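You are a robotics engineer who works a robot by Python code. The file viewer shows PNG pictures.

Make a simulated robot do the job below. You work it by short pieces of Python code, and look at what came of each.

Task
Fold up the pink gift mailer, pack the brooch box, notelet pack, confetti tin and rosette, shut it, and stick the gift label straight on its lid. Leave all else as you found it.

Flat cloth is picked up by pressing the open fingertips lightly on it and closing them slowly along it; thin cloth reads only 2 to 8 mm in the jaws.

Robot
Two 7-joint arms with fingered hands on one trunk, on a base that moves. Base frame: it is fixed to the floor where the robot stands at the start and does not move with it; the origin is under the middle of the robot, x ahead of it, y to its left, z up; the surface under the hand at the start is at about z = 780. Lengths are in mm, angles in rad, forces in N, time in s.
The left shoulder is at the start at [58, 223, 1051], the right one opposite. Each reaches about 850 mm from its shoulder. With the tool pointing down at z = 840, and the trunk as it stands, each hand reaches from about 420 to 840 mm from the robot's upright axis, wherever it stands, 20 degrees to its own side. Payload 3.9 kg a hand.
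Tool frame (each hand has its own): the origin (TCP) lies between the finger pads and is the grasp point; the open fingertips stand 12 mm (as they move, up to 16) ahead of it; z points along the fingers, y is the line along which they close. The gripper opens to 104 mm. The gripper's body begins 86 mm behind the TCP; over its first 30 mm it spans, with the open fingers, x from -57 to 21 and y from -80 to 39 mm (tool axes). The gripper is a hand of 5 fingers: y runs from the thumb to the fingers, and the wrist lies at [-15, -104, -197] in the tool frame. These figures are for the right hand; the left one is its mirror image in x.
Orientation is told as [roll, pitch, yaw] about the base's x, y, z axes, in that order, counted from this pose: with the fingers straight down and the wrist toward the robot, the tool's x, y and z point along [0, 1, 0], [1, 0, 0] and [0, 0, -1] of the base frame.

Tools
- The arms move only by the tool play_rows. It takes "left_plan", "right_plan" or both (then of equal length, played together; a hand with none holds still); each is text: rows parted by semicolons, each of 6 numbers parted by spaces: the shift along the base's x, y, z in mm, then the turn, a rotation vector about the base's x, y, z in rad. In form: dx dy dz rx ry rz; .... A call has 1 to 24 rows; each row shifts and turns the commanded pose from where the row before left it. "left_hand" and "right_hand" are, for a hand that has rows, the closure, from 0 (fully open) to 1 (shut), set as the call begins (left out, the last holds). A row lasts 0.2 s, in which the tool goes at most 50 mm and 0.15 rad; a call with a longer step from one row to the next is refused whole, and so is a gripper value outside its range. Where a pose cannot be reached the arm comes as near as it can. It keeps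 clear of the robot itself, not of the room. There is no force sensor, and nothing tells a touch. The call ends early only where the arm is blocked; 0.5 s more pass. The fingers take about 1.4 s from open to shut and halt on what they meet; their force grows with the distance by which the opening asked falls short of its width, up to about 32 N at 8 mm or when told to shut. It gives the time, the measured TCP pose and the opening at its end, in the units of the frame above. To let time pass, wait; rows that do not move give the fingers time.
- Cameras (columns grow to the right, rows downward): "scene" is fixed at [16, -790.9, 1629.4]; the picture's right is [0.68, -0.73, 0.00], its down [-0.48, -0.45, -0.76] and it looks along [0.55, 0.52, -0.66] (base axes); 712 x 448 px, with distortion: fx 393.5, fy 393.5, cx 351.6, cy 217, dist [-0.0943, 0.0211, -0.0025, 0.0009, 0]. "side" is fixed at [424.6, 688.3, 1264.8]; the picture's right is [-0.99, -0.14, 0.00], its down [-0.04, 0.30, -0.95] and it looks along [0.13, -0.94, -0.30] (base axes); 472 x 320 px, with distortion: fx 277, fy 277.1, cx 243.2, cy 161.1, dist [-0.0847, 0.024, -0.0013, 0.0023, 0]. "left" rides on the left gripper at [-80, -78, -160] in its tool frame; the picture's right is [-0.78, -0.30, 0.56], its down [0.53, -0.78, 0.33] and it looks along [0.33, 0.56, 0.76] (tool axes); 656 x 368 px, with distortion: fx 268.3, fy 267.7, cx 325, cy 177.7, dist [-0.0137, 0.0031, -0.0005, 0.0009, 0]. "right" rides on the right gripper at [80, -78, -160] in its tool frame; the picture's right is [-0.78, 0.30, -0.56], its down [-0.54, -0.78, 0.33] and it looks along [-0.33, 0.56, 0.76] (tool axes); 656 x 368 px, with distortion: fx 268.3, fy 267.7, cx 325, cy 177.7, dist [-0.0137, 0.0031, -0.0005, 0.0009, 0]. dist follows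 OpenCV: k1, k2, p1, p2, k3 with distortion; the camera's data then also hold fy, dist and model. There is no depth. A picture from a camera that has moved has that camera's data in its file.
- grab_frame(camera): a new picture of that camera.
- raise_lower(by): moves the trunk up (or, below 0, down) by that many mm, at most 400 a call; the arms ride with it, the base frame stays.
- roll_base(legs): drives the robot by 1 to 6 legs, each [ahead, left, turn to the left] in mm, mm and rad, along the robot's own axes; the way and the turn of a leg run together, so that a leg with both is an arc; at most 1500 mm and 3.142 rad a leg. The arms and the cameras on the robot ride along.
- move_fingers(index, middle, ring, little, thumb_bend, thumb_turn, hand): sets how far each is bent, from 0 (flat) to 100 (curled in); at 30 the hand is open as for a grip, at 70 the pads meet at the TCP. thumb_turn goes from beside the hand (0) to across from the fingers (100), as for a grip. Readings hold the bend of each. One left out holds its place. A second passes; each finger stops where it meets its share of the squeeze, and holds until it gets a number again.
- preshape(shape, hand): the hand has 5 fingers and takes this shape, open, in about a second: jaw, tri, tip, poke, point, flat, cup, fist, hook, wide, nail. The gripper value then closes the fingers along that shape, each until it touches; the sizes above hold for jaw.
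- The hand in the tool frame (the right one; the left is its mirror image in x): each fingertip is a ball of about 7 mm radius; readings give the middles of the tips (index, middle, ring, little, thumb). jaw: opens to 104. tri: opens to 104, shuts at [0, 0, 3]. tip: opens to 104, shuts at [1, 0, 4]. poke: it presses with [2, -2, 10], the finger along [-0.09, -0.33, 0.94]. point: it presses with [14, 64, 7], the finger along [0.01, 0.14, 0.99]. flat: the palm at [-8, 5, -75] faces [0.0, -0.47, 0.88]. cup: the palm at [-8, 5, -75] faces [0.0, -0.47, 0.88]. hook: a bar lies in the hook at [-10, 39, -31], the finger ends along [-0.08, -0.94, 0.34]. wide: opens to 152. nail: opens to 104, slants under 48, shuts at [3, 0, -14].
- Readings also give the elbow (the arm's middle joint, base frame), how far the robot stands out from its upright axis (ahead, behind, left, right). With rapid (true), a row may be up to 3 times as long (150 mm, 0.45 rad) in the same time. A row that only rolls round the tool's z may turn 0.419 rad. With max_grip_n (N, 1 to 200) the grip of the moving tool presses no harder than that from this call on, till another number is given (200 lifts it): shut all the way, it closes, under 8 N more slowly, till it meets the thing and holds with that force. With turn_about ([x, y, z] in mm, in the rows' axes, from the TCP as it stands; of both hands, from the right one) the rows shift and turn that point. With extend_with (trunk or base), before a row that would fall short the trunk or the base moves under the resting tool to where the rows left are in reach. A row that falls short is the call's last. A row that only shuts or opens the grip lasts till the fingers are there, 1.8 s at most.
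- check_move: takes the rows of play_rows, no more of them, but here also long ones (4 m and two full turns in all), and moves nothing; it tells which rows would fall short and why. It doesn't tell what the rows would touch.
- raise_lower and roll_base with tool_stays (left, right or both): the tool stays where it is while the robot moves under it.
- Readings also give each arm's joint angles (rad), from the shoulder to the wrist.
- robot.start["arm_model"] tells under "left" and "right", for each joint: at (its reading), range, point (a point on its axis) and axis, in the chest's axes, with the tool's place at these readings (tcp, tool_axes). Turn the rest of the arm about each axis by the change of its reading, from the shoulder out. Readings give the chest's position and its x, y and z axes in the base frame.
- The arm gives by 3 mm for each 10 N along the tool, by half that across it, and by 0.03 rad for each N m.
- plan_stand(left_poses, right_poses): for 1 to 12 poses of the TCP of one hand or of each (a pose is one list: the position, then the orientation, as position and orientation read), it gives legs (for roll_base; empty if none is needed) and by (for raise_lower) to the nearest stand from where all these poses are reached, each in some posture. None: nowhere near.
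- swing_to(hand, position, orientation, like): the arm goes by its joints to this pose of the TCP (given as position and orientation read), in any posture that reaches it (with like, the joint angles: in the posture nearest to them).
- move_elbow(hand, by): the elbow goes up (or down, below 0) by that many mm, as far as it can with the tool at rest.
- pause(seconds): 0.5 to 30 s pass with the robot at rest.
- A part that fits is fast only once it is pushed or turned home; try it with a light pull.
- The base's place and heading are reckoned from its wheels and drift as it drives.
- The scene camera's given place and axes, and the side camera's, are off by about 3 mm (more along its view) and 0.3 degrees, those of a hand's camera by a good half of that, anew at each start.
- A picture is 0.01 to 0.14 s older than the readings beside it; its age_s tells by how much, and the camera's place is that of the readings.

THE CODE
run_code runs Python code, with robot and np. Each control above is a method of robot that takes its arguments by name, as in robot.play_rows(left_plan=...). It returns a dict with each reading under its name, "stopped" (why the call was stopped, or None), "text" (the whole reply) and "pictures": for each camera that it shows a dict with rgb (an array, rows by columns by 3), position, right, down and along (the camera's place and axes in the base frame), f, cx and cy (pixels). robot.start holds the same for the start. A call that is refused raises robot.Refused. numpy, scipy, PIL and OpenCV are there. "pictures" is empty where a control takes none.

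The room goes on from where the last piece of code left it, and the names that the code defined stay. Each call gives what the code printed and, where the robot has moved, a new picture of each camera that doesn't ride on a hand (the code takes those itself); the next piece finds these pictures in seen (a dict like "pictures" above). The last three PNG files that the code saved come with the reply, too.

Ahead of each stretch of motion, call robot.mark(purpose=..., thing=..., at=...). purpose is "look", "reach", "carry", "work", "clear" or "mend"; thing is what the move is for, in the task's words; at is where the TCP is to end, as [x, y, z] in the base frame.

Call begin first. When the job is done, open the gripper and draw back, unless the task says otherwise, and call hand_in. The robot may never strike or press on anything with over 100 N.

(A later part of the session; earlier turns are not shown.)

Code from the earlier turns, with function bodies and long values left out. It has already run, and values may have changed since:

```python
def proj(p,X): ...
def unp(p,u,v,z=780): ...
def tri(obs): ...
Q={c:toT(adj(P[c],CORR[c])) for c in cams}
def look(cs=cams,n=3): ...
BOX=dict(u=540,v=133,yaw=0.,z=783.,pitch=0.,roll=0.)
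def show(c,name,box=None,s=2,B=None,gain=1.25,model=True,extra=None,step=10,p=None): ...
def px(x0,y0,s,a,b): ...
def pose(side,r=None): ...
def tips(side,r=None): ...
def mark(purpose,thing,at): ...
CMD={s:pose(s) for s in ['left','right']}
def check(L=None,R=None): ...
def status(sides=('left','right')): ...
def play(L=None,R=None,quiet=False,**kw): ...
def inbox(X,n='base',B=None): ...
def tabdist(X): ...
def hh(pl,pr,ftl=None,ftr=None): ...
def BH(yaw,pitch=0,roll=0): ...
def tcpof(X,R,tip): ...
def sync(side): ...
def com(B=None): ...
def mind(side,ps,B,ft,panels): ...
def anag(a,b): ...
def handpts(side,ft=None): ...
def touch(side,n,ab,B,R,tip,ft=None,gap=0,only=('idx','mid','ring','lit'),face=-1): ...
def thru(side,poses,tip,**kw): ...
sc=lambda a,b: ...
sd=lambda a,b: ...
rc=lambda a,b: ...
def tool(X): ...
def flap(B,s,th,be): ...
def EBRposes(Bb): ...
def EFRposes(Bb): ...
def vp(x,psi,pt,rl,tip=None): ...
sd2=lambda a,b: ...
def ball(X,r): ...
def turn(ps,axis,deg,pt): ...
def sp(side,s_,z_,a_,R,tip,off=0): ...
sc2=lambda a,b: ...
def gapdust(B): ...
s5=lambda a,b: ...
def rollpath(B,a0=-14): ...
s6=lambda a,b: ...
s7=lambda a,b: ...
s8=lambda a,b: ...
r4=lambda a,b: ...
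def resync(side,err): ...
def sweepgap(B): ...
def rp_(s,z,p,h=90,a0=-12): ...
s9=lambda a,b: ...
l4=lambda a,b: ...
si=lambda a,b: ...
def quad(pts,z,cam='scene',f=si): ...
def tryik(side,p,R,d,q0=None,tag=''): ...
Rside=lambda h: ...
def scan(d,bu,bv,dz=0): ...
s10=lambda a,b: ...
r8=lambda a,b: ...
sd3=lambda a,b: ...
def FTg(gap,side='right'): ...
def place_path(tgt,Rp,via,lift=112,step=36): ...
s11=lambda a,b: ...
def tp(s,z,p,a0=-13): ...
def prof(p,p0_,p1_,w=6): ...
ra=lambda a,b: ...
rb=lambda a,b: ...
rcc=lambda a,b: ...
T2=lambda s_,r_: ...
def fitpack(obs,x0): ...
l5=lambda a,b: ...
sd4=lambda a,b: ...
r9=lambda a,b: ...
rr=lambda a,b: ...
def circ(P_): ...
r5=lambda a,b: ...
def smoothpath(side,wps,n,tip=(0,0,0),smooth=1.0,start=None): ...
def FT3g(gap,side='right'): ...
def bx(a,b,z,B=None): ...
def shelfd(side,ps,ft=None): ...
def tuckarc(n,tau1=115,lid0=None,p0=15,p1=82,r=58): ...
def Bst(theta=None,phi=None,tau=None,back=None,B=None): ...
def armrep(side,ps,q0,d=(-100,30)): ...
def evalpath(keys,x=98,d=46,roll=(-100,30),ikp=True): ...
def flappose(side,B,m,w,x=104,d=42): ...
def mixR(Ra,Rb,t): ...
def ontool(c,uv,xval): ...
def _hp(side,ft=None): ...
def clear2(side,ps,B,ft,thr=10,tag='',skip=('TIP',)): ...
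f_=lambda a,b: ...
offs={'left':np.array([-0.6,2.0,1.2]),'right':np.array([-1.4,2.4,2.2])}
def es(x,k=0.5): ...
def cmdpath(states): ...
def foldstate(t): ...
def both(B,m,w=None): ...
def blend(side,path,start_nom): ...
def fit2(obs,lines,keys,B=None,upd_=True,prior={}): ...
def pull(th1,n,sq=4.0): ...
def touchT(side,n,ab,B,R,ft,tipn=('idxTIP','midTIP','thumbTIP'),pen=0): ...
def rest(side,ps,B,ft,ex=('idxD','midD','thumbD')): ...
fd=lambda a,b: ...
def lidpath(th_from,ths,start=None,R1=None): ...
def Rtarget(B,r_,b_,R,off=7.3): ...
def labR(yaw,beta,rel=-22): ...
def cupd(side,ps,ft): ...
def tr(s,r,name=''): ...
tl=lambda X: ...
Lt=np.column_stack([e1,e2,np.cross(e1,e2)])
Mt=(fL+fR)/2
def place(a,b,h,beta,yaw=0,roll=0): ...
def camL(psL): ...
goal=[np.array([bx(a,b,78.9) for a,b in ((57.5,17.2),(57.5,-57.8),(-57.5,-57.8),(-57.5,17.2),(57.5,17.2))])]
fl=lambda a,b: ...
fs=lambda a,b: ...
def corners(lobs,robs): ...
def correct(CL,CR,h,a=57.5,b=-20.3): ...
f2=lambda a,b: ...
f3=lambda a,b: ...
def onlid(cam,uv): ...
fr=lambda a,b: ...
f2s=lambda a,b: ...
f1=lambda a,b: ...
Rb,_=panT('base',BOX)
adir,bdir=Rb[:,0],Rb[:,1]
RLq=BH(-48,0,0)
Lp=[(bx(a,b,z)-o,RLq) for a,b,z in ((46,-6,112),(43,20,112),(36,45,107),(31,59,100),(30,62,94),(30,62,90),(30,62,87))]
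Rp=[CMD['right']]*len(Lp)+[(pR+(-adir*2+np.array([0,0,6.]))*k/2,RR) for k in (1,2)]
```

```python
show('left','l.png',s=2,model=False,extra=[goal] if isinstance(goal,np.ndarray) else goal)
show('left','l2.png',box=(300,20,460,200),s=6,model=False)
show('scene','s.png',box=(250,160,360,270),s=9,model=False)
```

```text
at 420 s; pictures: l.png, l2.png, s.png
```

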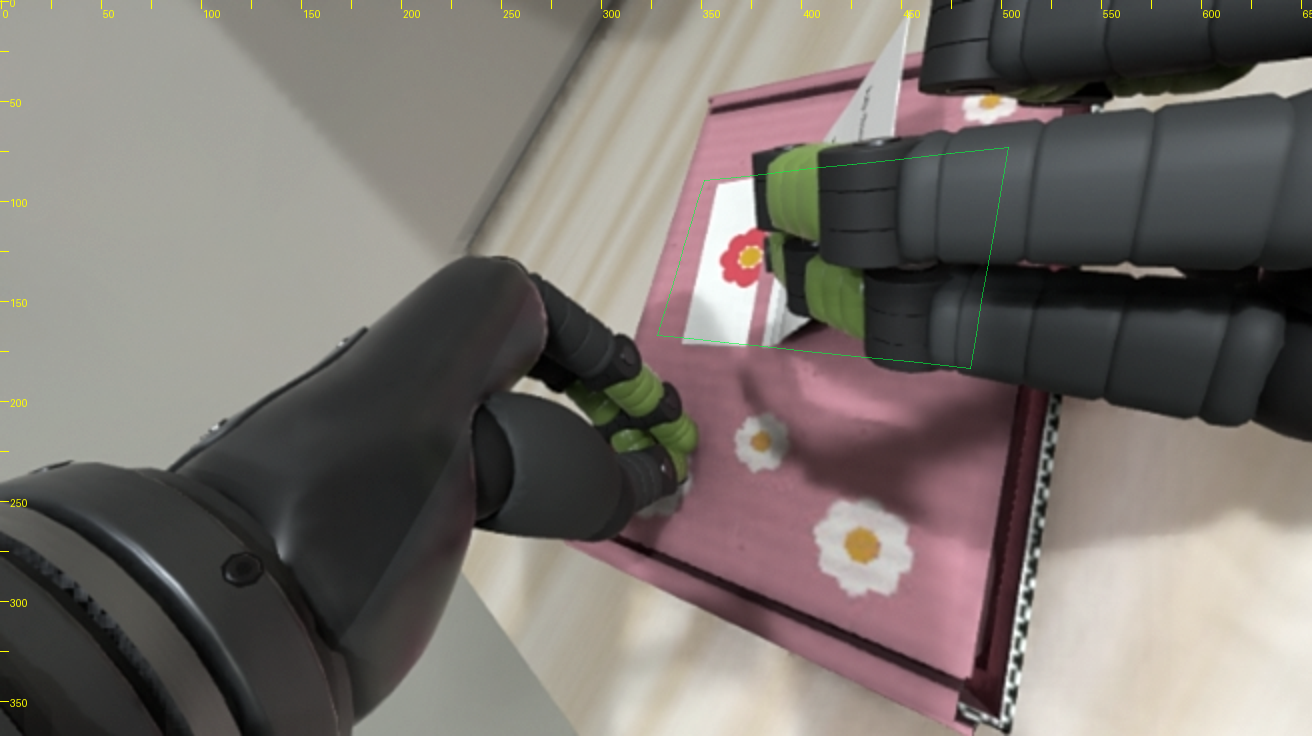

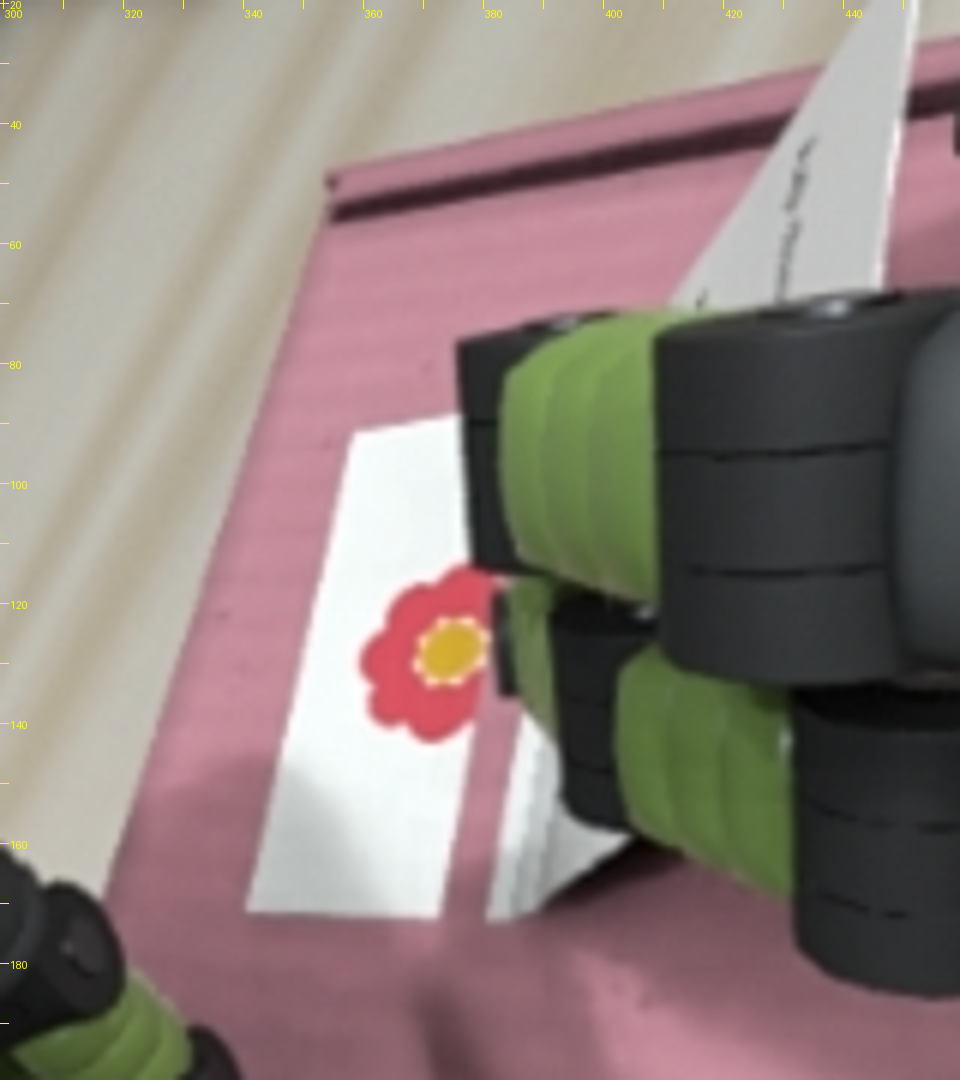

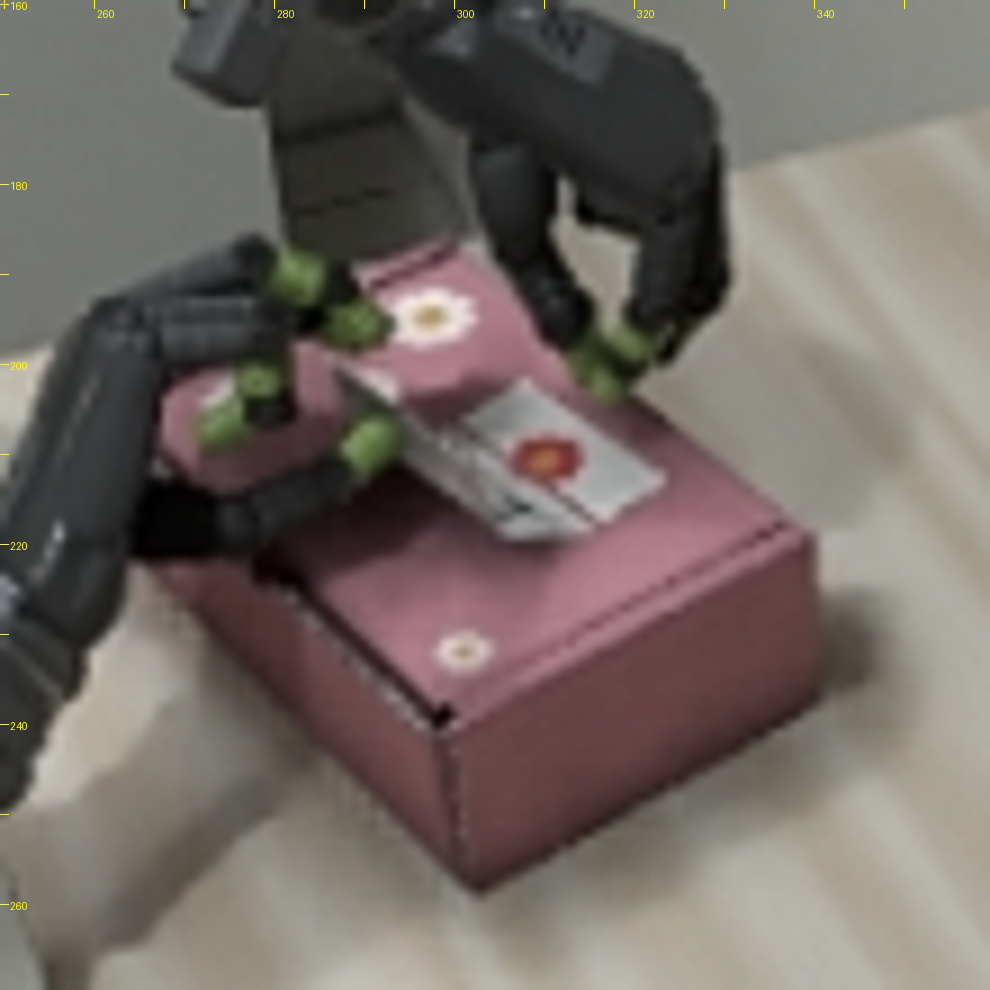

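```python
f6=lambda a,b: px(300,20,6,a,b)
f2=lambda a,b: px(0,0,2,a,b)
pts={'FR':f6(354,433),'FL':f6(246,911),'L2':f6(440,917),'L3':f6(520,920),'R2':f6(455,414),'back1':f6(327,222),'back2':f6(104,895),'back3':f6(230,520),
'lidR1':f6(335,222),'lidR2':f6(800,136),'lidL1':f2(620,535),'lidL2':f2(965,682),'front1':f2(1018,400),'front2':f2(974,670)}
O={k:onlid('left',v) for k,v in pts.items()}
for k in O: print(k,O[k].round(1))
ang=lambda p,q: np.degrees(np.arctan2(*(O[q]-O[p])[::-1]))
print('far edge',ang('FR','FL'),'back',ang('back1','back2'),'front',ang('front1','front2'),'left edge',ang('L2','FL'),'lidR',ang('lidR2','lidR1'),'lidL',ang('lidL2','lidL1'))
```

```text
FR [ 49.4 -58.4]
FL [42.6 16.2]
L2 [14.2 13.4]
L3 [ 3.6 12.5]
R2 [ 33.5 -60.4]
back1 [ 66.8 -98. ]
back2 [67.2 16.7]
back3 [ 66.7 -44.5]
lidR1 [ 65.3 -97.7]
lidR2 [ -5.4 -99.4]
lidL1 [43.8 94.5]
lidL2 [-71.2  94. ]
front1 [-71.6  18.8]
front2 [-72.6  90.5]
far edge 95.20970495798568 back 89.82364826708363 front 90.782592430853 left edge 5.487125655229918 lidR 1.3911110092108443 lidL 0.25070727285994077
at 420 s; pictures: none, as the robot has not moved
```

```python
f4=lambda a,b: px(180,150,4,a,b); f9=lambda a,b: px(250,160,9,a,b)
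NR,res=tri([(Q['left'],*f2(908,12)),(Q['right'],*f4(661,632))]); print(inbox(NR).round(1),res)
NL,res=tri([(Q['scene'],*f9(335,367)),(Q['right'],*f4(554,237))]); print(inbox(NL).round(1),res)
print(np.linalg.norm(NR-NL), proj(Q['scene'],NR[None]),f9(500,535))
for t in tips('right'): print(inbox(t).round(1))
Rr=CMD['right'][1]; print((Rb.T@Rr).round(2))
print(Lt.round(2),Mt.round(1))
```

```text
[-36.9 -66.8 134.5] [array([ 0.2, -0.2]), array([-0.2, -0.1])]
[-37.8   5.9 136. ] [array([-0.6, -0.8]), array([-1.8,  3.7])]
72.73588175457053 [[300.20484068 211.96719236]] (305.05555555555554, 218.94444444444446)
[-29.3   8.5 142.9]
[-30.4  -5.7 154.7]
[-94.3 -20.4 156.1]
[-102.5  -28.5  163.8]
[-40.8 -21.6 120.3]
[[ 0.06  0.24  0.97]
 [ 0.77  0.61 -0.2 ]
 [-0.64  0.75 -0.15]]
[[ 0.37  0.8  -0.48]
 [-0.13  0.55  0.82]
 [ 0.92 -0.25  0.31]] [ 27.9 -20.   98.2]
at 420 s; pictures: none, as the robot has not moved
```

```python
p0,Rr=CMD['right']; yv=Rr[:,1]
print('meas',inbox(pose('right')[0]).round(1),'cmd',inbox(p0).round(1))
g1=(p0-yv*10.5+adir*4.5,Rr)
g2=(g1[0]+adir*9+np.array([0,0,24.]),Rr); g3=(g2[0]+np.array([0,0,10.]),Rr)
ftr=FT3g(0,'right'); ftl=FT3g(0,'left')
for n_,g in [('now',CMD['right']),('g1',g1),('g2',g2),('g3',g3)]:
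    m=(g[0]+np.array([-1.2,2.2,2.3]),g[1])
    print(n_,inbox(m[0]).round(1),hh(pose('left'),m,ftl,ftr)); clear2('right',m,BOX,ftr,12,n_)
print(check(None,[g1,g2,g3]) if True else '')
```

```text
meas [-37.9  -8.4 136.8] cmd [-37.3 -10.8 134.5]
now [-37.9  -8.3 136.8] thumbB-idxP 49
now | 
g1 [-35.9 -14.8 128.9] thumbB-idxP 53
g1 | TABLE:cam 28
g2 [-26.9 -14.8 152.9] palm-idxP 47
g2 | 
g3 [-26.9 -14.8 162.9] palm-idxP 47
g3 | 
every row is in reach
right fingertips at the last pose, as now bent (base frame): [[574.0, -33.0, 953.0], [571.0, -46.0, 963.0], [506.0, -54.0, 965.0], [497.0, -61.0, 973.0], [560.0, -62.0, 930.0]]
every row is in reach
right fingertips at the last pose, as now bent (base frame): [[574.0, -33.0, 953.0], [571.0, -46.0, 963.0], [506.0, -54.0, 965.0], [497.0, -61.0, 973.0], [560.0, -62.0, 930.0]]
at 420 s; pictures: scene, side
```

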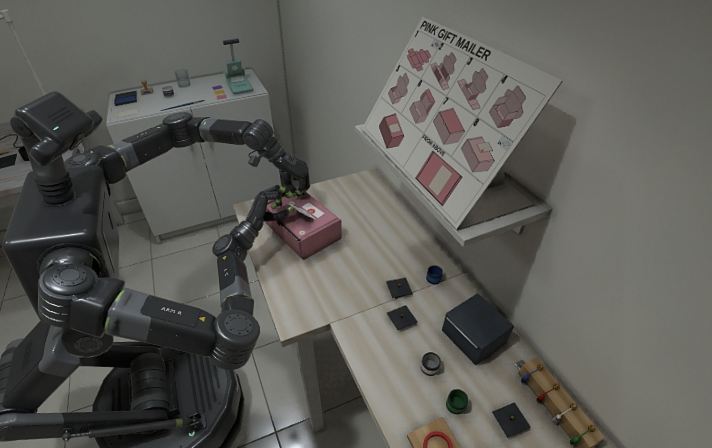

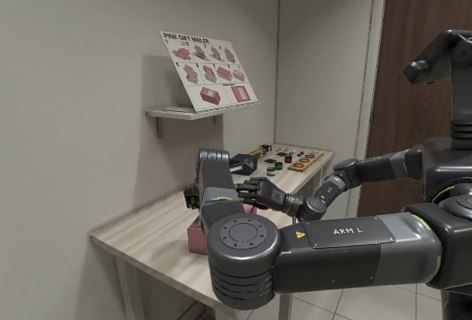

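```python
g1=(p0-yv*10.5+adir*4.5-np.array([0,0,2.5]),Rr)
mark('mend','gift label',g1[0])
play(R=[((p0+g1[0])/2,Rr),g1,g1,g1],right_hand=1.0,max_grip_n=14)
look(['left','right','scene'],3)
show('left','l.png',box=(300,0,560,200),s=4,model=False,extra=[goal] if isinstance(goal,np.ndarray) else goal)
show('right','r.png',box=(180,150,420,368),s=4,model=False,gain=1.6)
show('scene','s.png',box=(250,160,360,270),s=9,model=False)
for t in tips('right'): print(inbox(t).round(1))
```

```text
left tcp [566.8 258.6 872.1] [-32.3   0.1  -0.1] err [1.  1.3 3.2] [-0.1  0.  -0. ] q [ 1.66  0.66 -1.4   1.52  1.32 -1.08  0.32] gap 0.0 bend [71.0, 71.0, 100.0, 100.0, 70.0, 100.0]
   tips [[564.7, 248.6, 867.9], [574.5, 264.7, 868.9], [576.3, 283.1, 938.8], [582.5, 293.2, 943.0], [562.7, 261.3, 869.0]]
right tcp [523.1 166.9 909.5] [ 83.6  48.9 -76.7] err [-1.4  1.2  2.4] [ 0.   0.3 -0.2] q [ 1.26  0.46 -1.61  1.88 -0.95 -1.04  1.16] gap 6.7 bend [71.0, 71.0, 95.0, 96.0, 63.0, 100.0]
   tips [[525.2, 175.7, 906.2], [527.6, 162.0, 917.1], [471.2, 139.4, 929.2], [466.8, 130.0, 935.6], [525.2, 155.5, 896.6]]
[-32.   -7.7 123.2]
[-33.4 -21.5 134.1]
[-93.8 -28.1 146.2]
[-100.6  -35.9  152.6]
[-37.4 -27.2 113.6]
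at 421 s; pictures: scene, side, l.png, r.png, s.png
```

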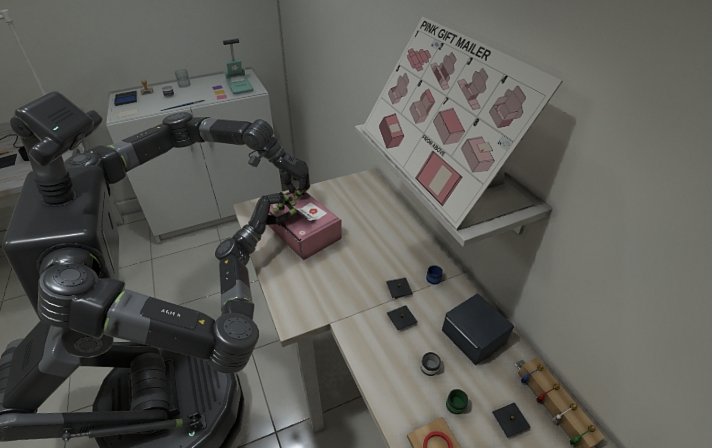

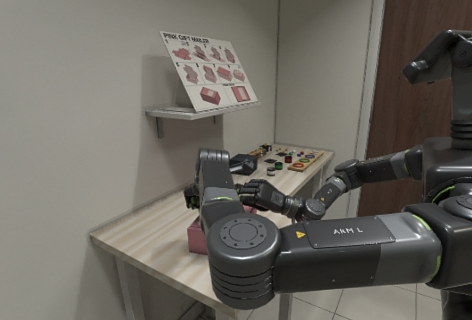

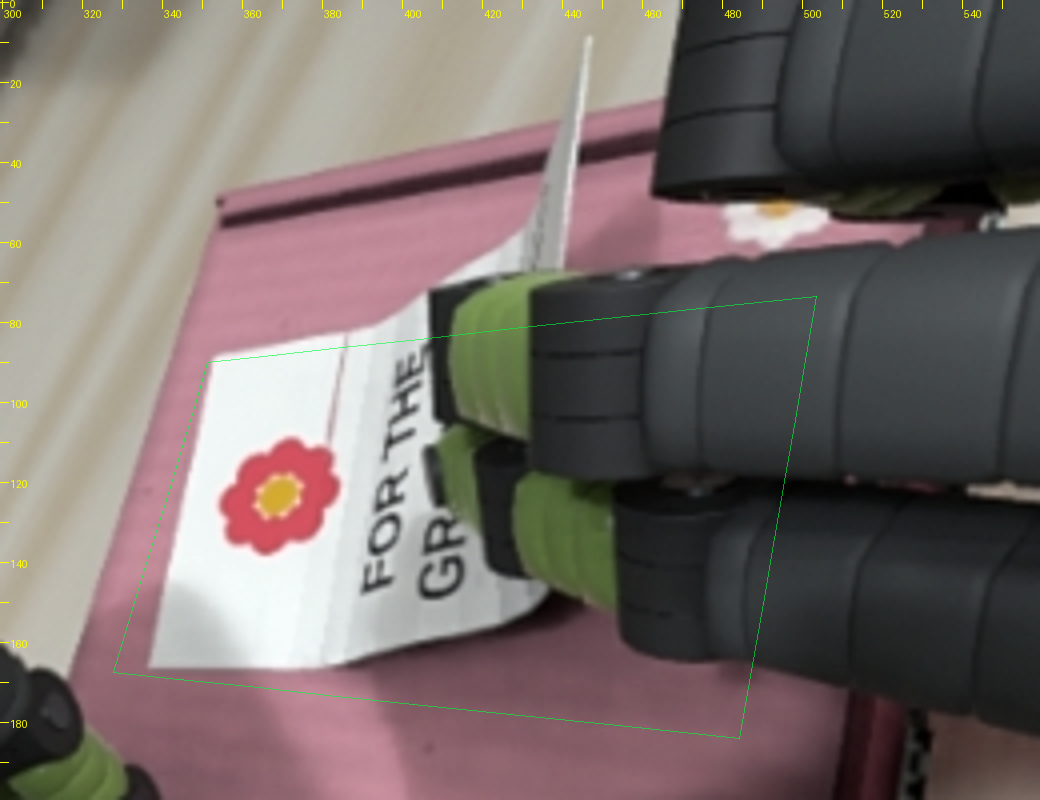

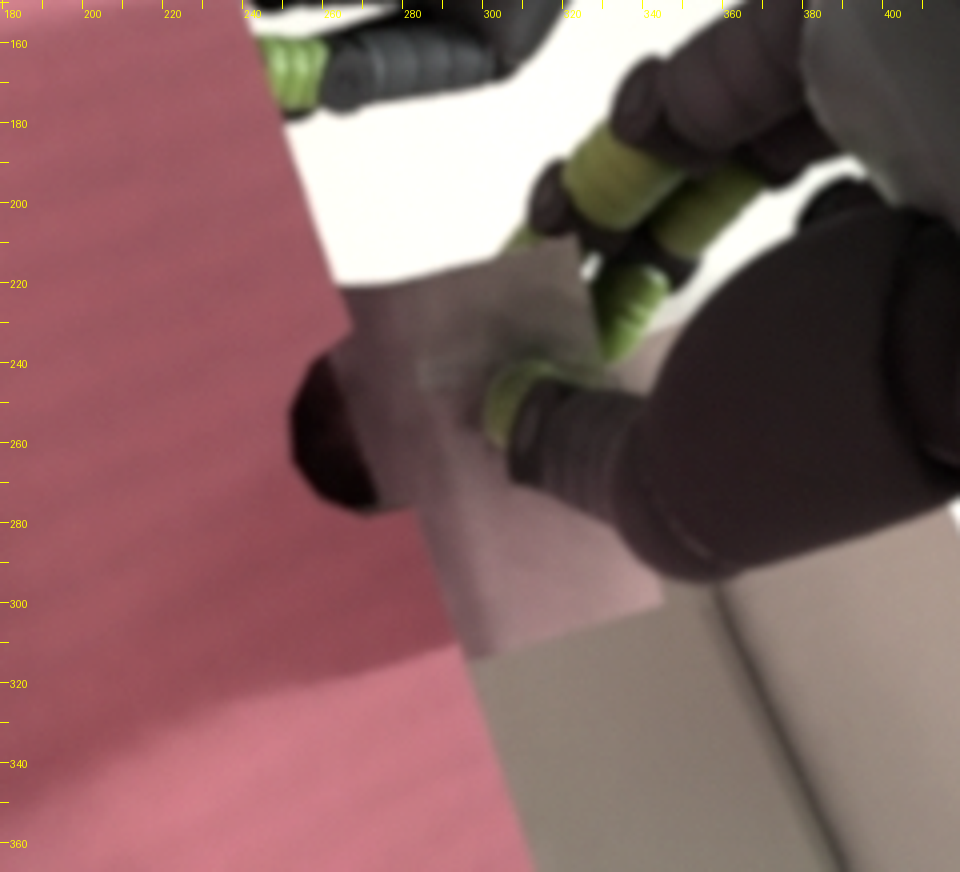

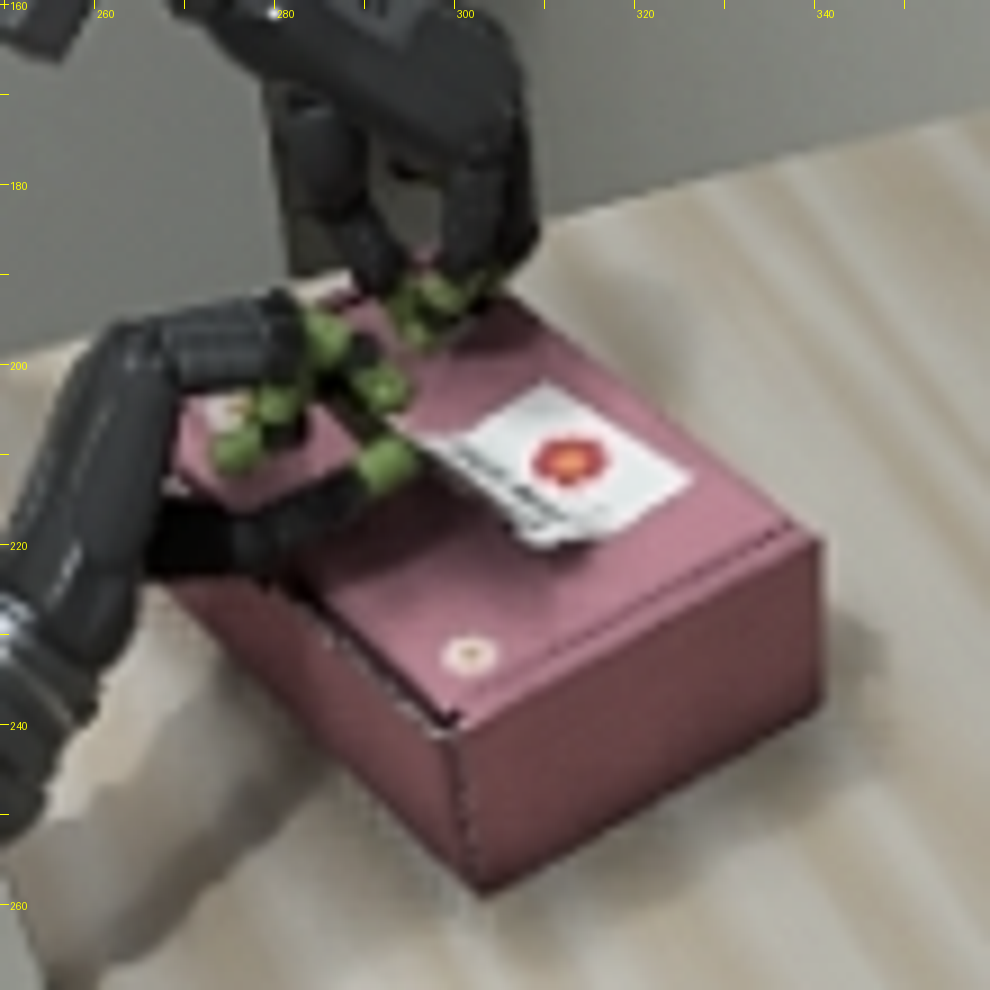

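```python
show('left','l2.png',box=(300,20,460,200),s=6,model=False)
def edgefit(cam,p,q,n=24,w=4,t0=.1,t1=.9):
    """subpixel line fit of the strongest luminance step between pixels p,q; returns lid-plane points"""
    from scipy.ndimage import map_coordinates,gaussian_filter
    G=Q[cam]['rgb'].astype(float)[...,1]; p=np.array(p,float); q=np.array(q,float); d=(q-p)/np.linalg.norm(q-p); nn=np.array([-d[1],d[0]]); out=[]
    for t in np.linspace(t0,t1,n):
        c=p+(q-p)*t; s=np.linspace(-w,w,8*w+1); pr=np.mean([map_coordinates(G,[(c+k*d)[1]+s*nn[1],(c+k*d)[0]+s*nn[0]],order=1) for k in(-1,0,1)],0)
        g=np.abs(np.gradient(pr)); g=np.clip(g-0.4*g.max(),0,None); out.append(onlid(cam,c+nn*(g@s/g.sum())))
    out=np.array(out); m=out.mean(0); v=np.linalg.svd(out-m)[2][0]; v*=np.sign(v@(out[-1]-out[0]))
    return m,np.degrees(np.arctan2(v[1],v[0])),np.std((out-m)@[-v[1],v[0]])
f4l=lambda a,b: px(300,0,4,a,b)
print('FR',onlid('left',f4l(212,356)),'FL',onlid('left',f4l(149,667)))
print('far',edgefit('left',f4l(212,356),f4l(149,667)))
print('back',edgefit('left',f4l(217,228),f4l(70,670),w=3))
print('leftedge',edgefit('left',f4l(310,669),f4l(149,667),w=3))
print('rightedge',edgefit('left',f4l(340,334),f4l(212,356),w=3))
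```

```text
FR [ 56.74139618 -62.51806129] FL [47.6527666  11.96130335]
far (array([ 51.94068096, -24.01228064]), np.float64(96.16321245585902), np.float64(0.08993871350943641))
back (array([ 68.10739732, -39.99400184]), np.float64(90.4940927503071), np.float64(0.08310070631248684))
leftedge (array([29.17192314, 10.14506453]), np.float64(6.011684923763695), np.float64(0.062342154513220026))
rightedge (array([ 41.1407793 , -64.05323809]), np.float64(6.72601421407506), np.float64(0.07160965279827519))
at 421 s; pictures: l2.png
```

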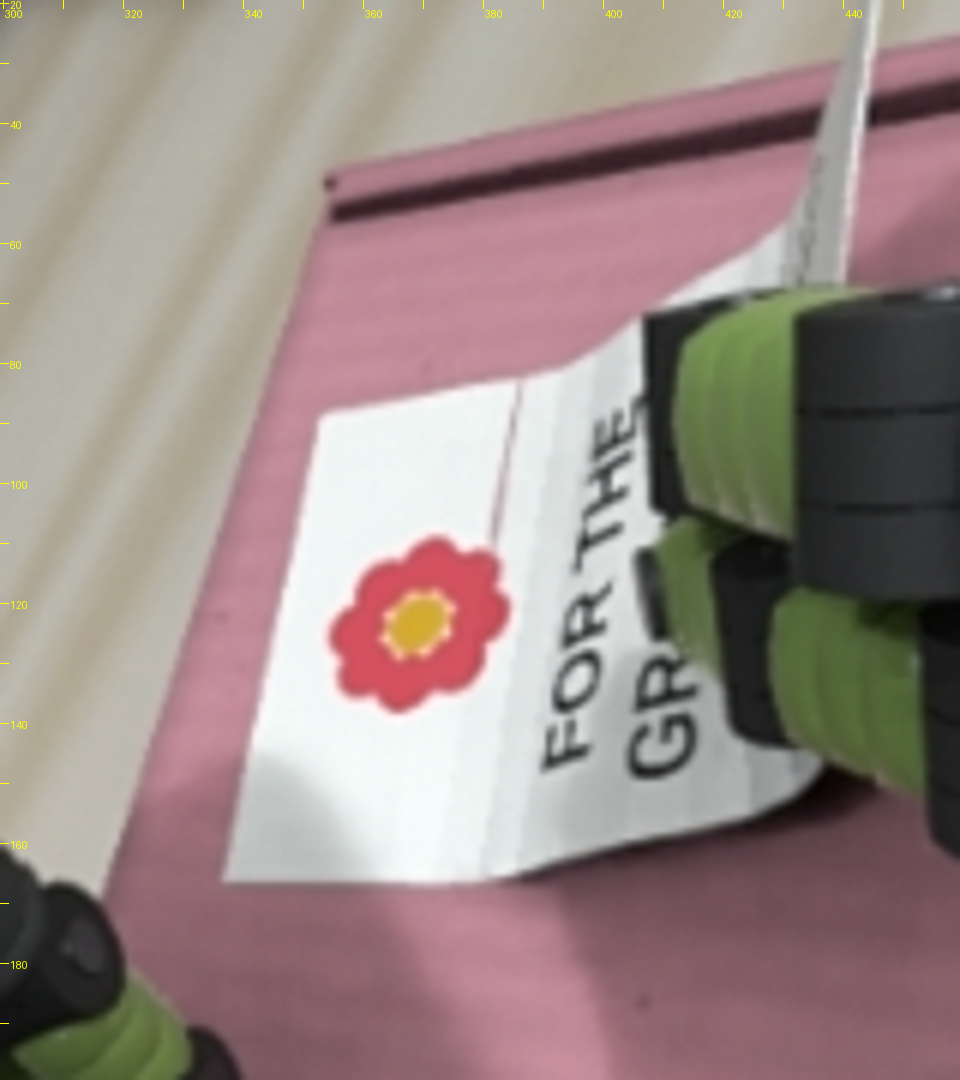

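```python
c0=CMD['right']; Mfar=bx(52.2,-25.3,78.7)
q=turn(c0,np.array([0,0,1.]),-5.8,Mfar); q=(q[0]+adir*3.5+bdir*3,q[1])
print(inbox(q[0]).round(1),hh(pose('left'),q,ftl,ftr)); clear2('right',q,BOX,ftr,12)
path=smoothpath('right',[q],4)
mark('mend','gift label',q[0])
play(R=path)
look(['left','right','scene'],3)
show('left','l2.png',box=(300,20,460,200),s=6,model=False,extra=[goal] if isinstance(goal,np.ndarray) else goal)
show('right','r.png',box=(180,150,420,368),s=4,model=False,gain=1.6)
show('scene','s.png',box=(250,160,360,270),s=9,model=False)
```

```text
[-30.6  -5.4 124.1] thumbB-idxP 40
 | front:thumbB 10o; lid:thumbB 12o; tuck:thumbB 12i; TABLE:cam 22
left tcp [566.7 258.7 872.1] [-32.3   0.2  -0.1] err [0.9 1.4 3.2] [-0.2 -0.1 -0. ] q [ 1.66  0.66 -1.4   1.52  1.31 -1.07  0.32] gap 0.0 bend [71.0, 71.0, 100.0, 100.0, 70.0, 100.0]
   tips [[564.6, 248.6, 867.9], [574.5, 264.8, 868.9], [576.1, 283.3, 938.8], [582.4, 293.3, 943.0], [563.2, 261.7, 868.3]]
right tcp [523.5 180.9 910.1] [ 77.8  48.6 -76.2] err [-2.4  2.6  3. ] [-0.2  0.6  0.2] q [ 1.24  0.36 -1.6   1.84 -0.9  -1.16  1.05] gap 0.0 bend [71.0, 72.0, 100.0, 100.0, 67.0, 100.0]
   tips [[525.2, 187.5, 905.1], [527.0, 173.4, 913.0], [460.9, 160.9, 933.0], [457.0, 151.6, 941.3], [524.0, 175.9, 902.3]]
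at 423 s; pictures: scene, side, l2.png, r.png, s.png
```

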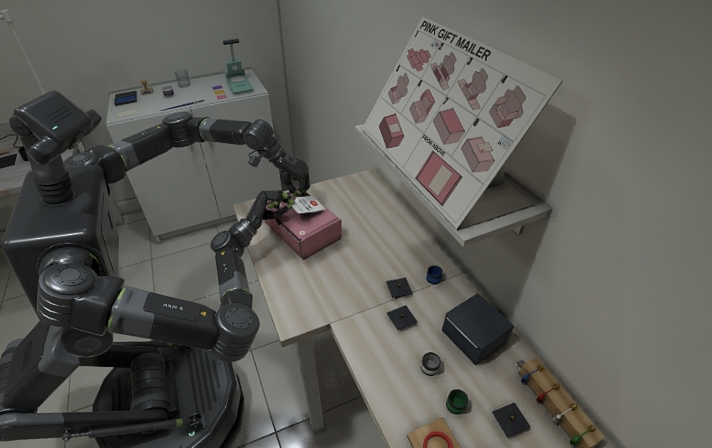

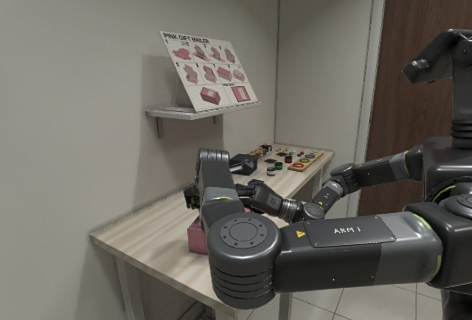

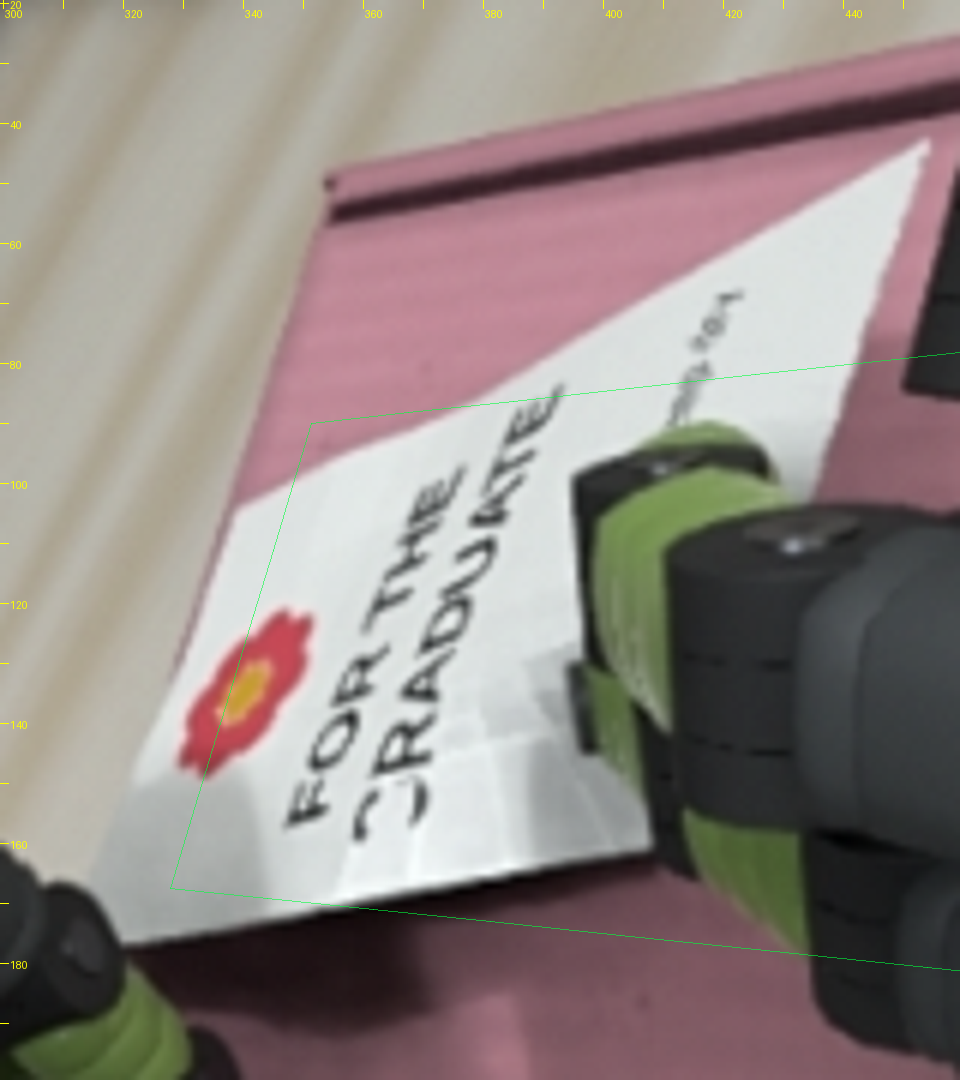

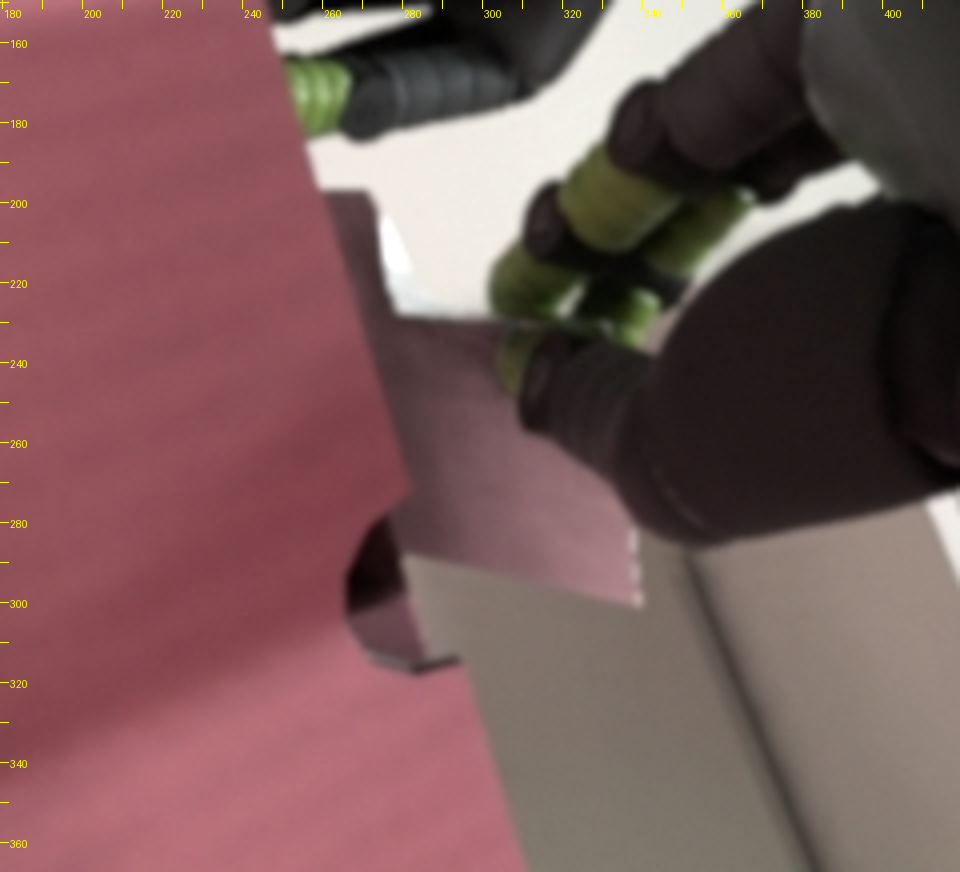

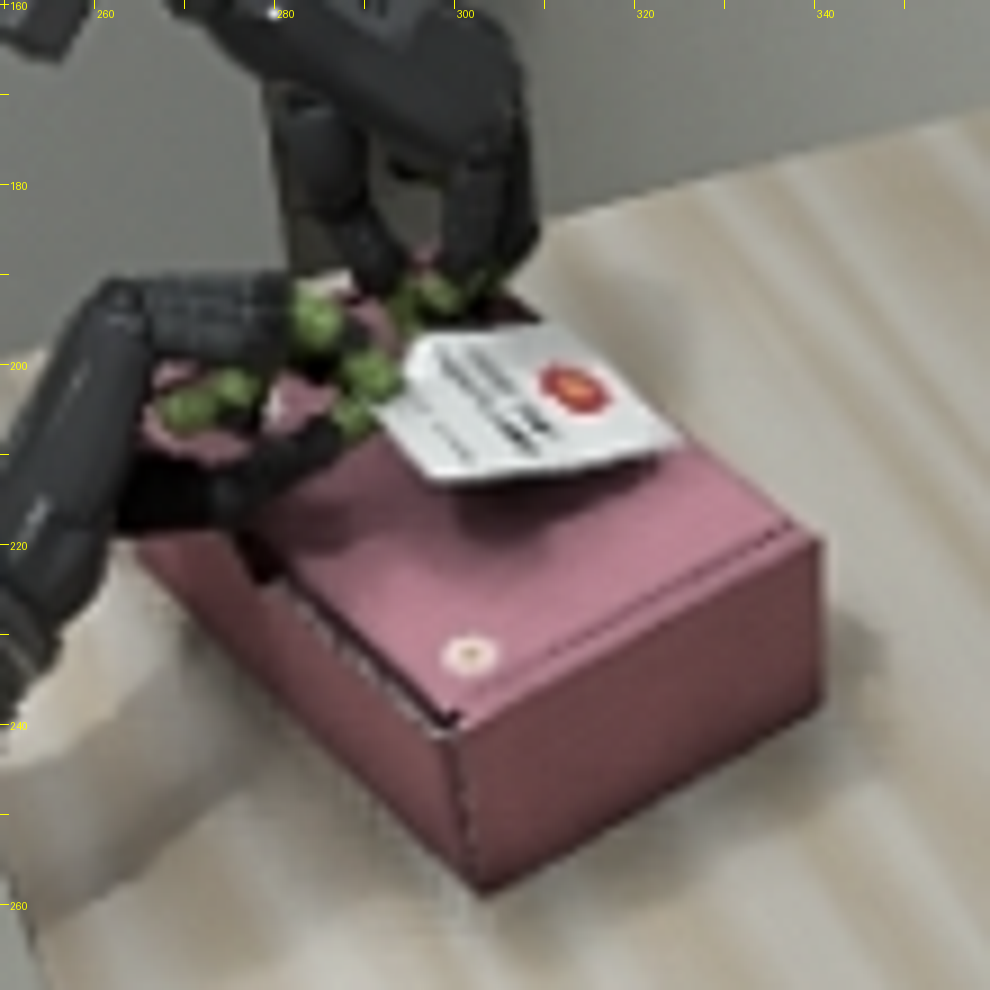

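```python
show('left','l2.png',box=(290,90,390,200),s=9,model=False)
show('scene','s.png',box=(280,180,345,230),s=15,model=False)
FRx,res=tri([(Q['left'],*f6(234,514)),(Q['scene'],*f9(688,442))]); print(inbox(FRx).round(1),res)
NRx,res=tri([(Q['left'],*f6(929,139)),(Q['right'],*f4(642,604))]); print(inbox(NRx).round(1),res)
NRy,res=tri([(Q['left'],*f6(929,139)),(Q['scene'],*f9(440,481))]); print(inbox(NRy).round(1),res)
print(np.linalg.norm(FRx-NRx))
for t in tips('right'): print(inbox(t).round(1))
```

```text
[ 66.7 -46.   78.8] [array([-0.3, -0.1]), array([-0.1,  0.1])]
[-38.3 -54.2 122.5] [array([ 1.3, -1.5]), array([-1.1, -0.8])]
[-36.8 -54.2 122. ] [array([-1.5, -0.3]), array([-0.2,  0.2])]
114.11197137776229
[-28.8   3.6 122.1]
[-30.9 -10.4 130. ]
[-97.9  -4.6 150. ]
[-104.2  -12.5  158.3]
[-33.   -7.2 119.3]
at 423 s; pictures: l2.png, s.png
```

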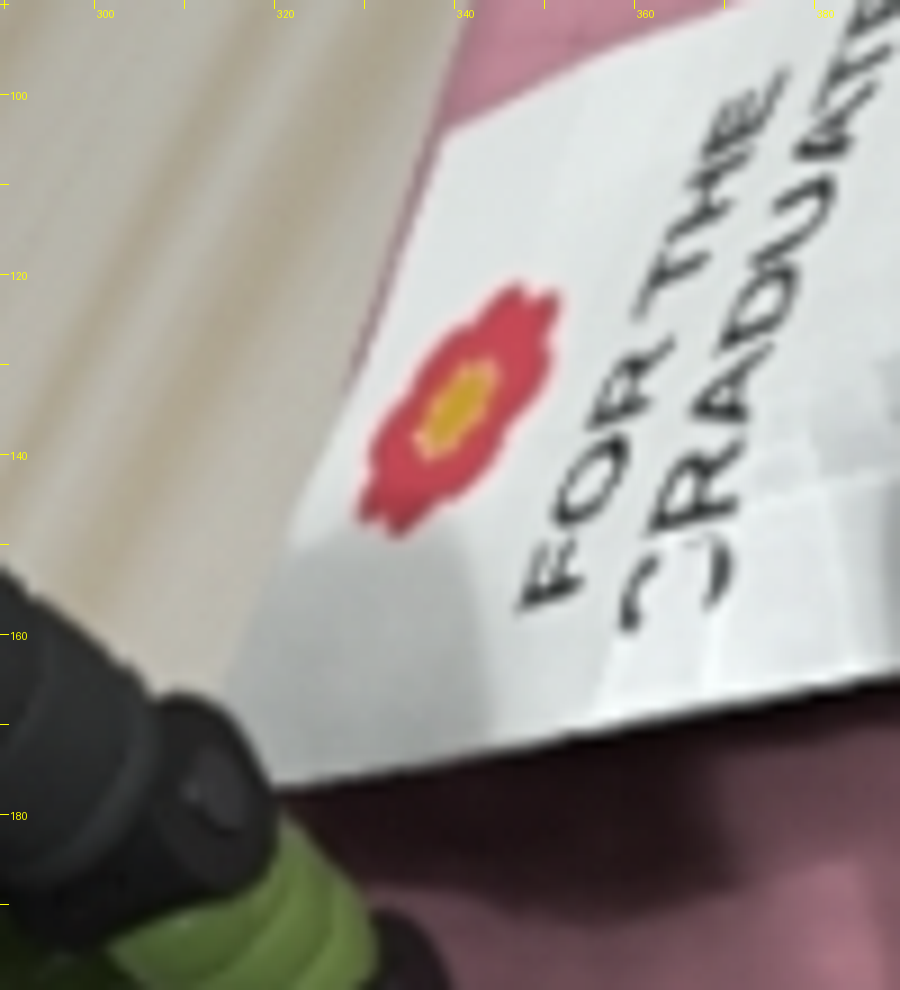

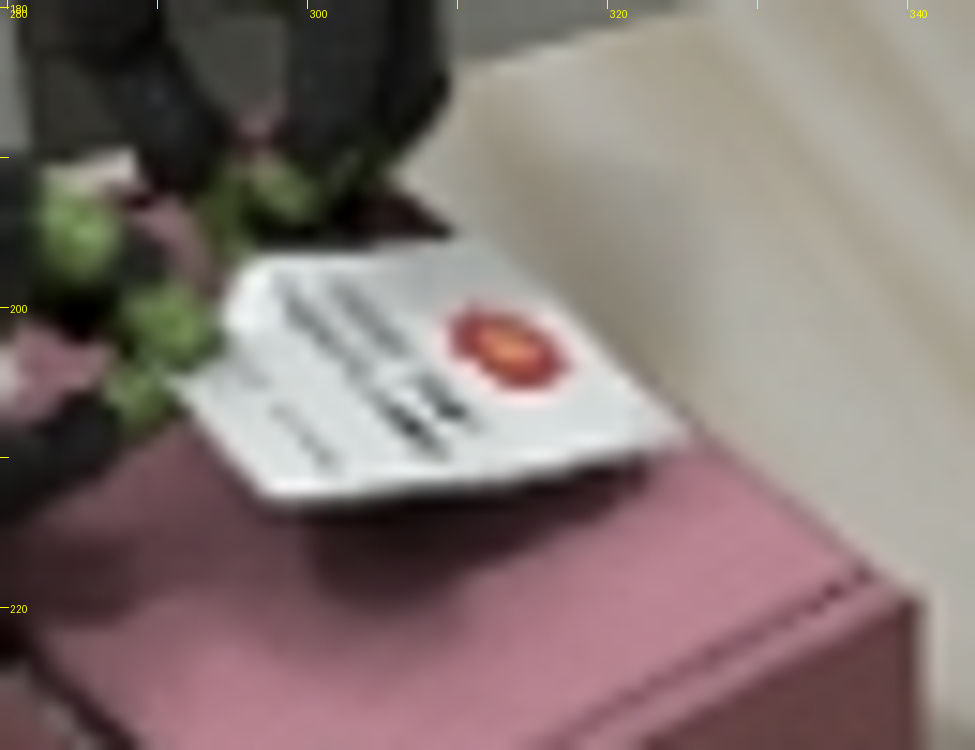

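```python
g9=lambda a,b: px(290,90,9,a,b); g15=lambda a,b: px(280,180,15,a,b)
FRx,res=tri([(Q['left'],*g9(443,135)),(Q['scene'],*g15(690,436))]); print(inbox(FRx).round(1),res)
FLx,res=tri([(Q['left'],*g9(166,811)),(Q['scene'],*g15(472,238))]); print(inbox(FLx).round(1),res)
print(np.linalg.norm(FRx-FLx))
e1=(FRx-NRx)/np.linalg.norm(FRx-NRx); e2=(FLx-FRx)/np.linalg.norm(FLx-FRx); print((e1@Rb).round(3),(e2@Rb).round(3),e1@e2)
# along the left-camera ray, the point 75 mm from FR
o=Q['left']['position']
for z in range(76,102,3):
    X=unp(Q['left'],*g9(166,811),783+z); d=X-FRx; print(z,inbox(X).round(1),np.linalg.norm(d).round(1),(d@e1).round(1),((proj(Q['scene'],X[None])[0]+.5-[280,180])*15).round(),((proj(Q['right'],X[None])[0]+.5-[180,150])*4).round())
```

```text
[ 65.4 -45.9  79.9] [array([-0., -0.]), array([-0.,  0.])]
[64.6 29.4 87.6] [array([0.5, 0.1]), array([ 0.1, -0.1])]
75.63551922498819
[ 0.922  0.074 -0.379] [-0.011  0.995  0.101] 0.025824549204567258
76 [75.6 26.8 76. ] 73.5 16.3 [526. 265.] [117. 211.]
79 [72.9 27.4 79. ] 73.7 12.7 [513. 257.] [131. 205.]
82 [70.2 28.1 82. ] 74.2 9.1 [500. 250.] [145. 199.]
85 [67.5 28.8 85. ] 74.9 5.5 [486. 242.] [160. 193.]
88 [64.8 29.4 88. ] 75.8 1.9 [473. 234.] [174. 186.]
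91 [62.  30.1 91. ] 76.9 -1.7 [460. 226.] [189. 180.]
94 [59.3 30.8 94. ] 78.2 -5.3 [446. 219.] [204. 174.]
97 [56.6 31.5 97. ] 79.7 -8.9 [433. 211.] [218. 167.]
100 [ 53.9  32.1 100. ] 81.4 -12.5 [420. 203.] [233. 161.]
at 423 s; pictures: none, as the robot has not moved
```

```python
FLx=unp(Q['left'],*g9(166,811),783+88.5)
qR=correct(FLx,FRx,1.5,a=57.0,b=-20.3); print(inbox(qR[0]).round(1))
m=(qR[0]+np.array([-2,2.4,2.8]),qR[1]); clear2('right',m,BOX,ftr,14,'R')
oL=offs['left']
wL=[(bx(36,60,106)-oL,RLq),(bx(50,30,118)-oL,RLq),(bx(50,-20,112)-oL,RLq)]
Lp=smoothpath('left',wL,7); Rp=smoothpath('right',[((CMD['right'][0]+qR[0])/2+np.array([0,0,3.]),mixR(CMD['right'][1],qR[1],.5)),qR],7)
for l_,r_ in zip(Lp,Rp): print(inbox(l_[0]).round(0),inbox(r_[0]).round(0),hh(l_,r_,ftl,ftr))
```

```text
turn 6.6 [-0.99  0.   -0.13]
[-38.4 -11.7 119.4]
R | front:thumbB 7i; lid:thumbB 12o; tuck:thumbB 12o; TABLE:cam 21
[32. 59. 93.] [-31.  -6. 124.] thumbB-idxP 40
[ 36.  54. 101.] [-32.  -7. 124.] thumbB-idxP 40
[ 43.  38. 110.] [-34.  -8. 124.] thumbB-idxP 40
[ 47.  19. 114.] [-35.  -9. 123.] thumbB-midP 37
[ 49.  -2. 113.] [-37. -10. 122.] thumbB-midD 37
[ 49. -14. 112.] [-38. -11. 120.] thumbB-midD 38
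[ 49. -22. 111.] [-38. -12. 119.] thumbB-midD 37
at 423 s; pictures: none, as the robot has not moved
```

```python
c0=CMD['right']; up=np.array([0,0,1.])
Rp=smoothpath('right',[(c0[0]*.8+qR[0]*.2+up*7,mixR(c0[1],qR[1],.2)),(qR[0]+up*6,qR[1]),qR],7,smooth=.01)
for l_,r_ in zip(Lp,Rp): print(inbox(r_[0]).round(0),hh(l_,r_,ftl,ftr))
mark('mend','gift label',qR[0])
play(L=Lp,R=Rp)
look(['left','right','scene'],3)
show('left','l.png',box=(300,130,560,330),s=4,model=False,extra=[goal] if isinstance(goal,np.ndarray) else goal)
show('right','r.png',box=(180,150,420,368),s=4,model=False,gain=1.6)
show('scene','s.png',box=(275,175,345,235),s=14,model=False)
```

```text
[-31.  -6. 126.] thumbB-idxP 40
[-32.  -7. 130.] thumbB-idxP 40
[-34.  -8. 129.] thumbB-idxP 40
[-36. -10. 127.] thumbB-midD 38
[-38. -12. 125.] thumbB-midP 38
[-38. -12. 121.] thumbB-midD 38
[-38. -12. 119.] thumbB-midD 37
left tcp [605.8 186.1 896.7] [-32.3   0.1  -0.1] err [-1.5  2.3  2.8] [-0.1  0.  -0. ] q [ 1.71  0.4  -1.38  1.25  1.31 -1.11  0.3 ] gap 0.0 bend [71.0, 71.0, 100.0, 100.0, 70.0, 100.0]
   tips [[603.7, 176.0, 892.5], [613.5, 192.1, 893.5], [615.3, 210.6, 963.4], [621.5, 220.6, 967.6], [602.3, 189.1, 892.9]]
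right tcp [519.1 172.  905.3] [ 80.2  42.8 -80.8] err [-1.   1.8  2.9] [-0.2  0.3 -0. ] q [ 1.26  0.39 -1.64  1.87 -0.9  -1.17  0.96] gap 0.0 bend [71.0, 72.0, 100.0, 100.0, 68.0, 100.0]
   tips [[521.7, 177.6, 899.0], [522.5, 163.4, 911.1], [455.4, 155.6, 927.9], [451.0, 147.3, 937.0], [520.5, 166.6, 898.5]]
at 425 s; pictures: scene, side, l.png, r.png, s.png
```

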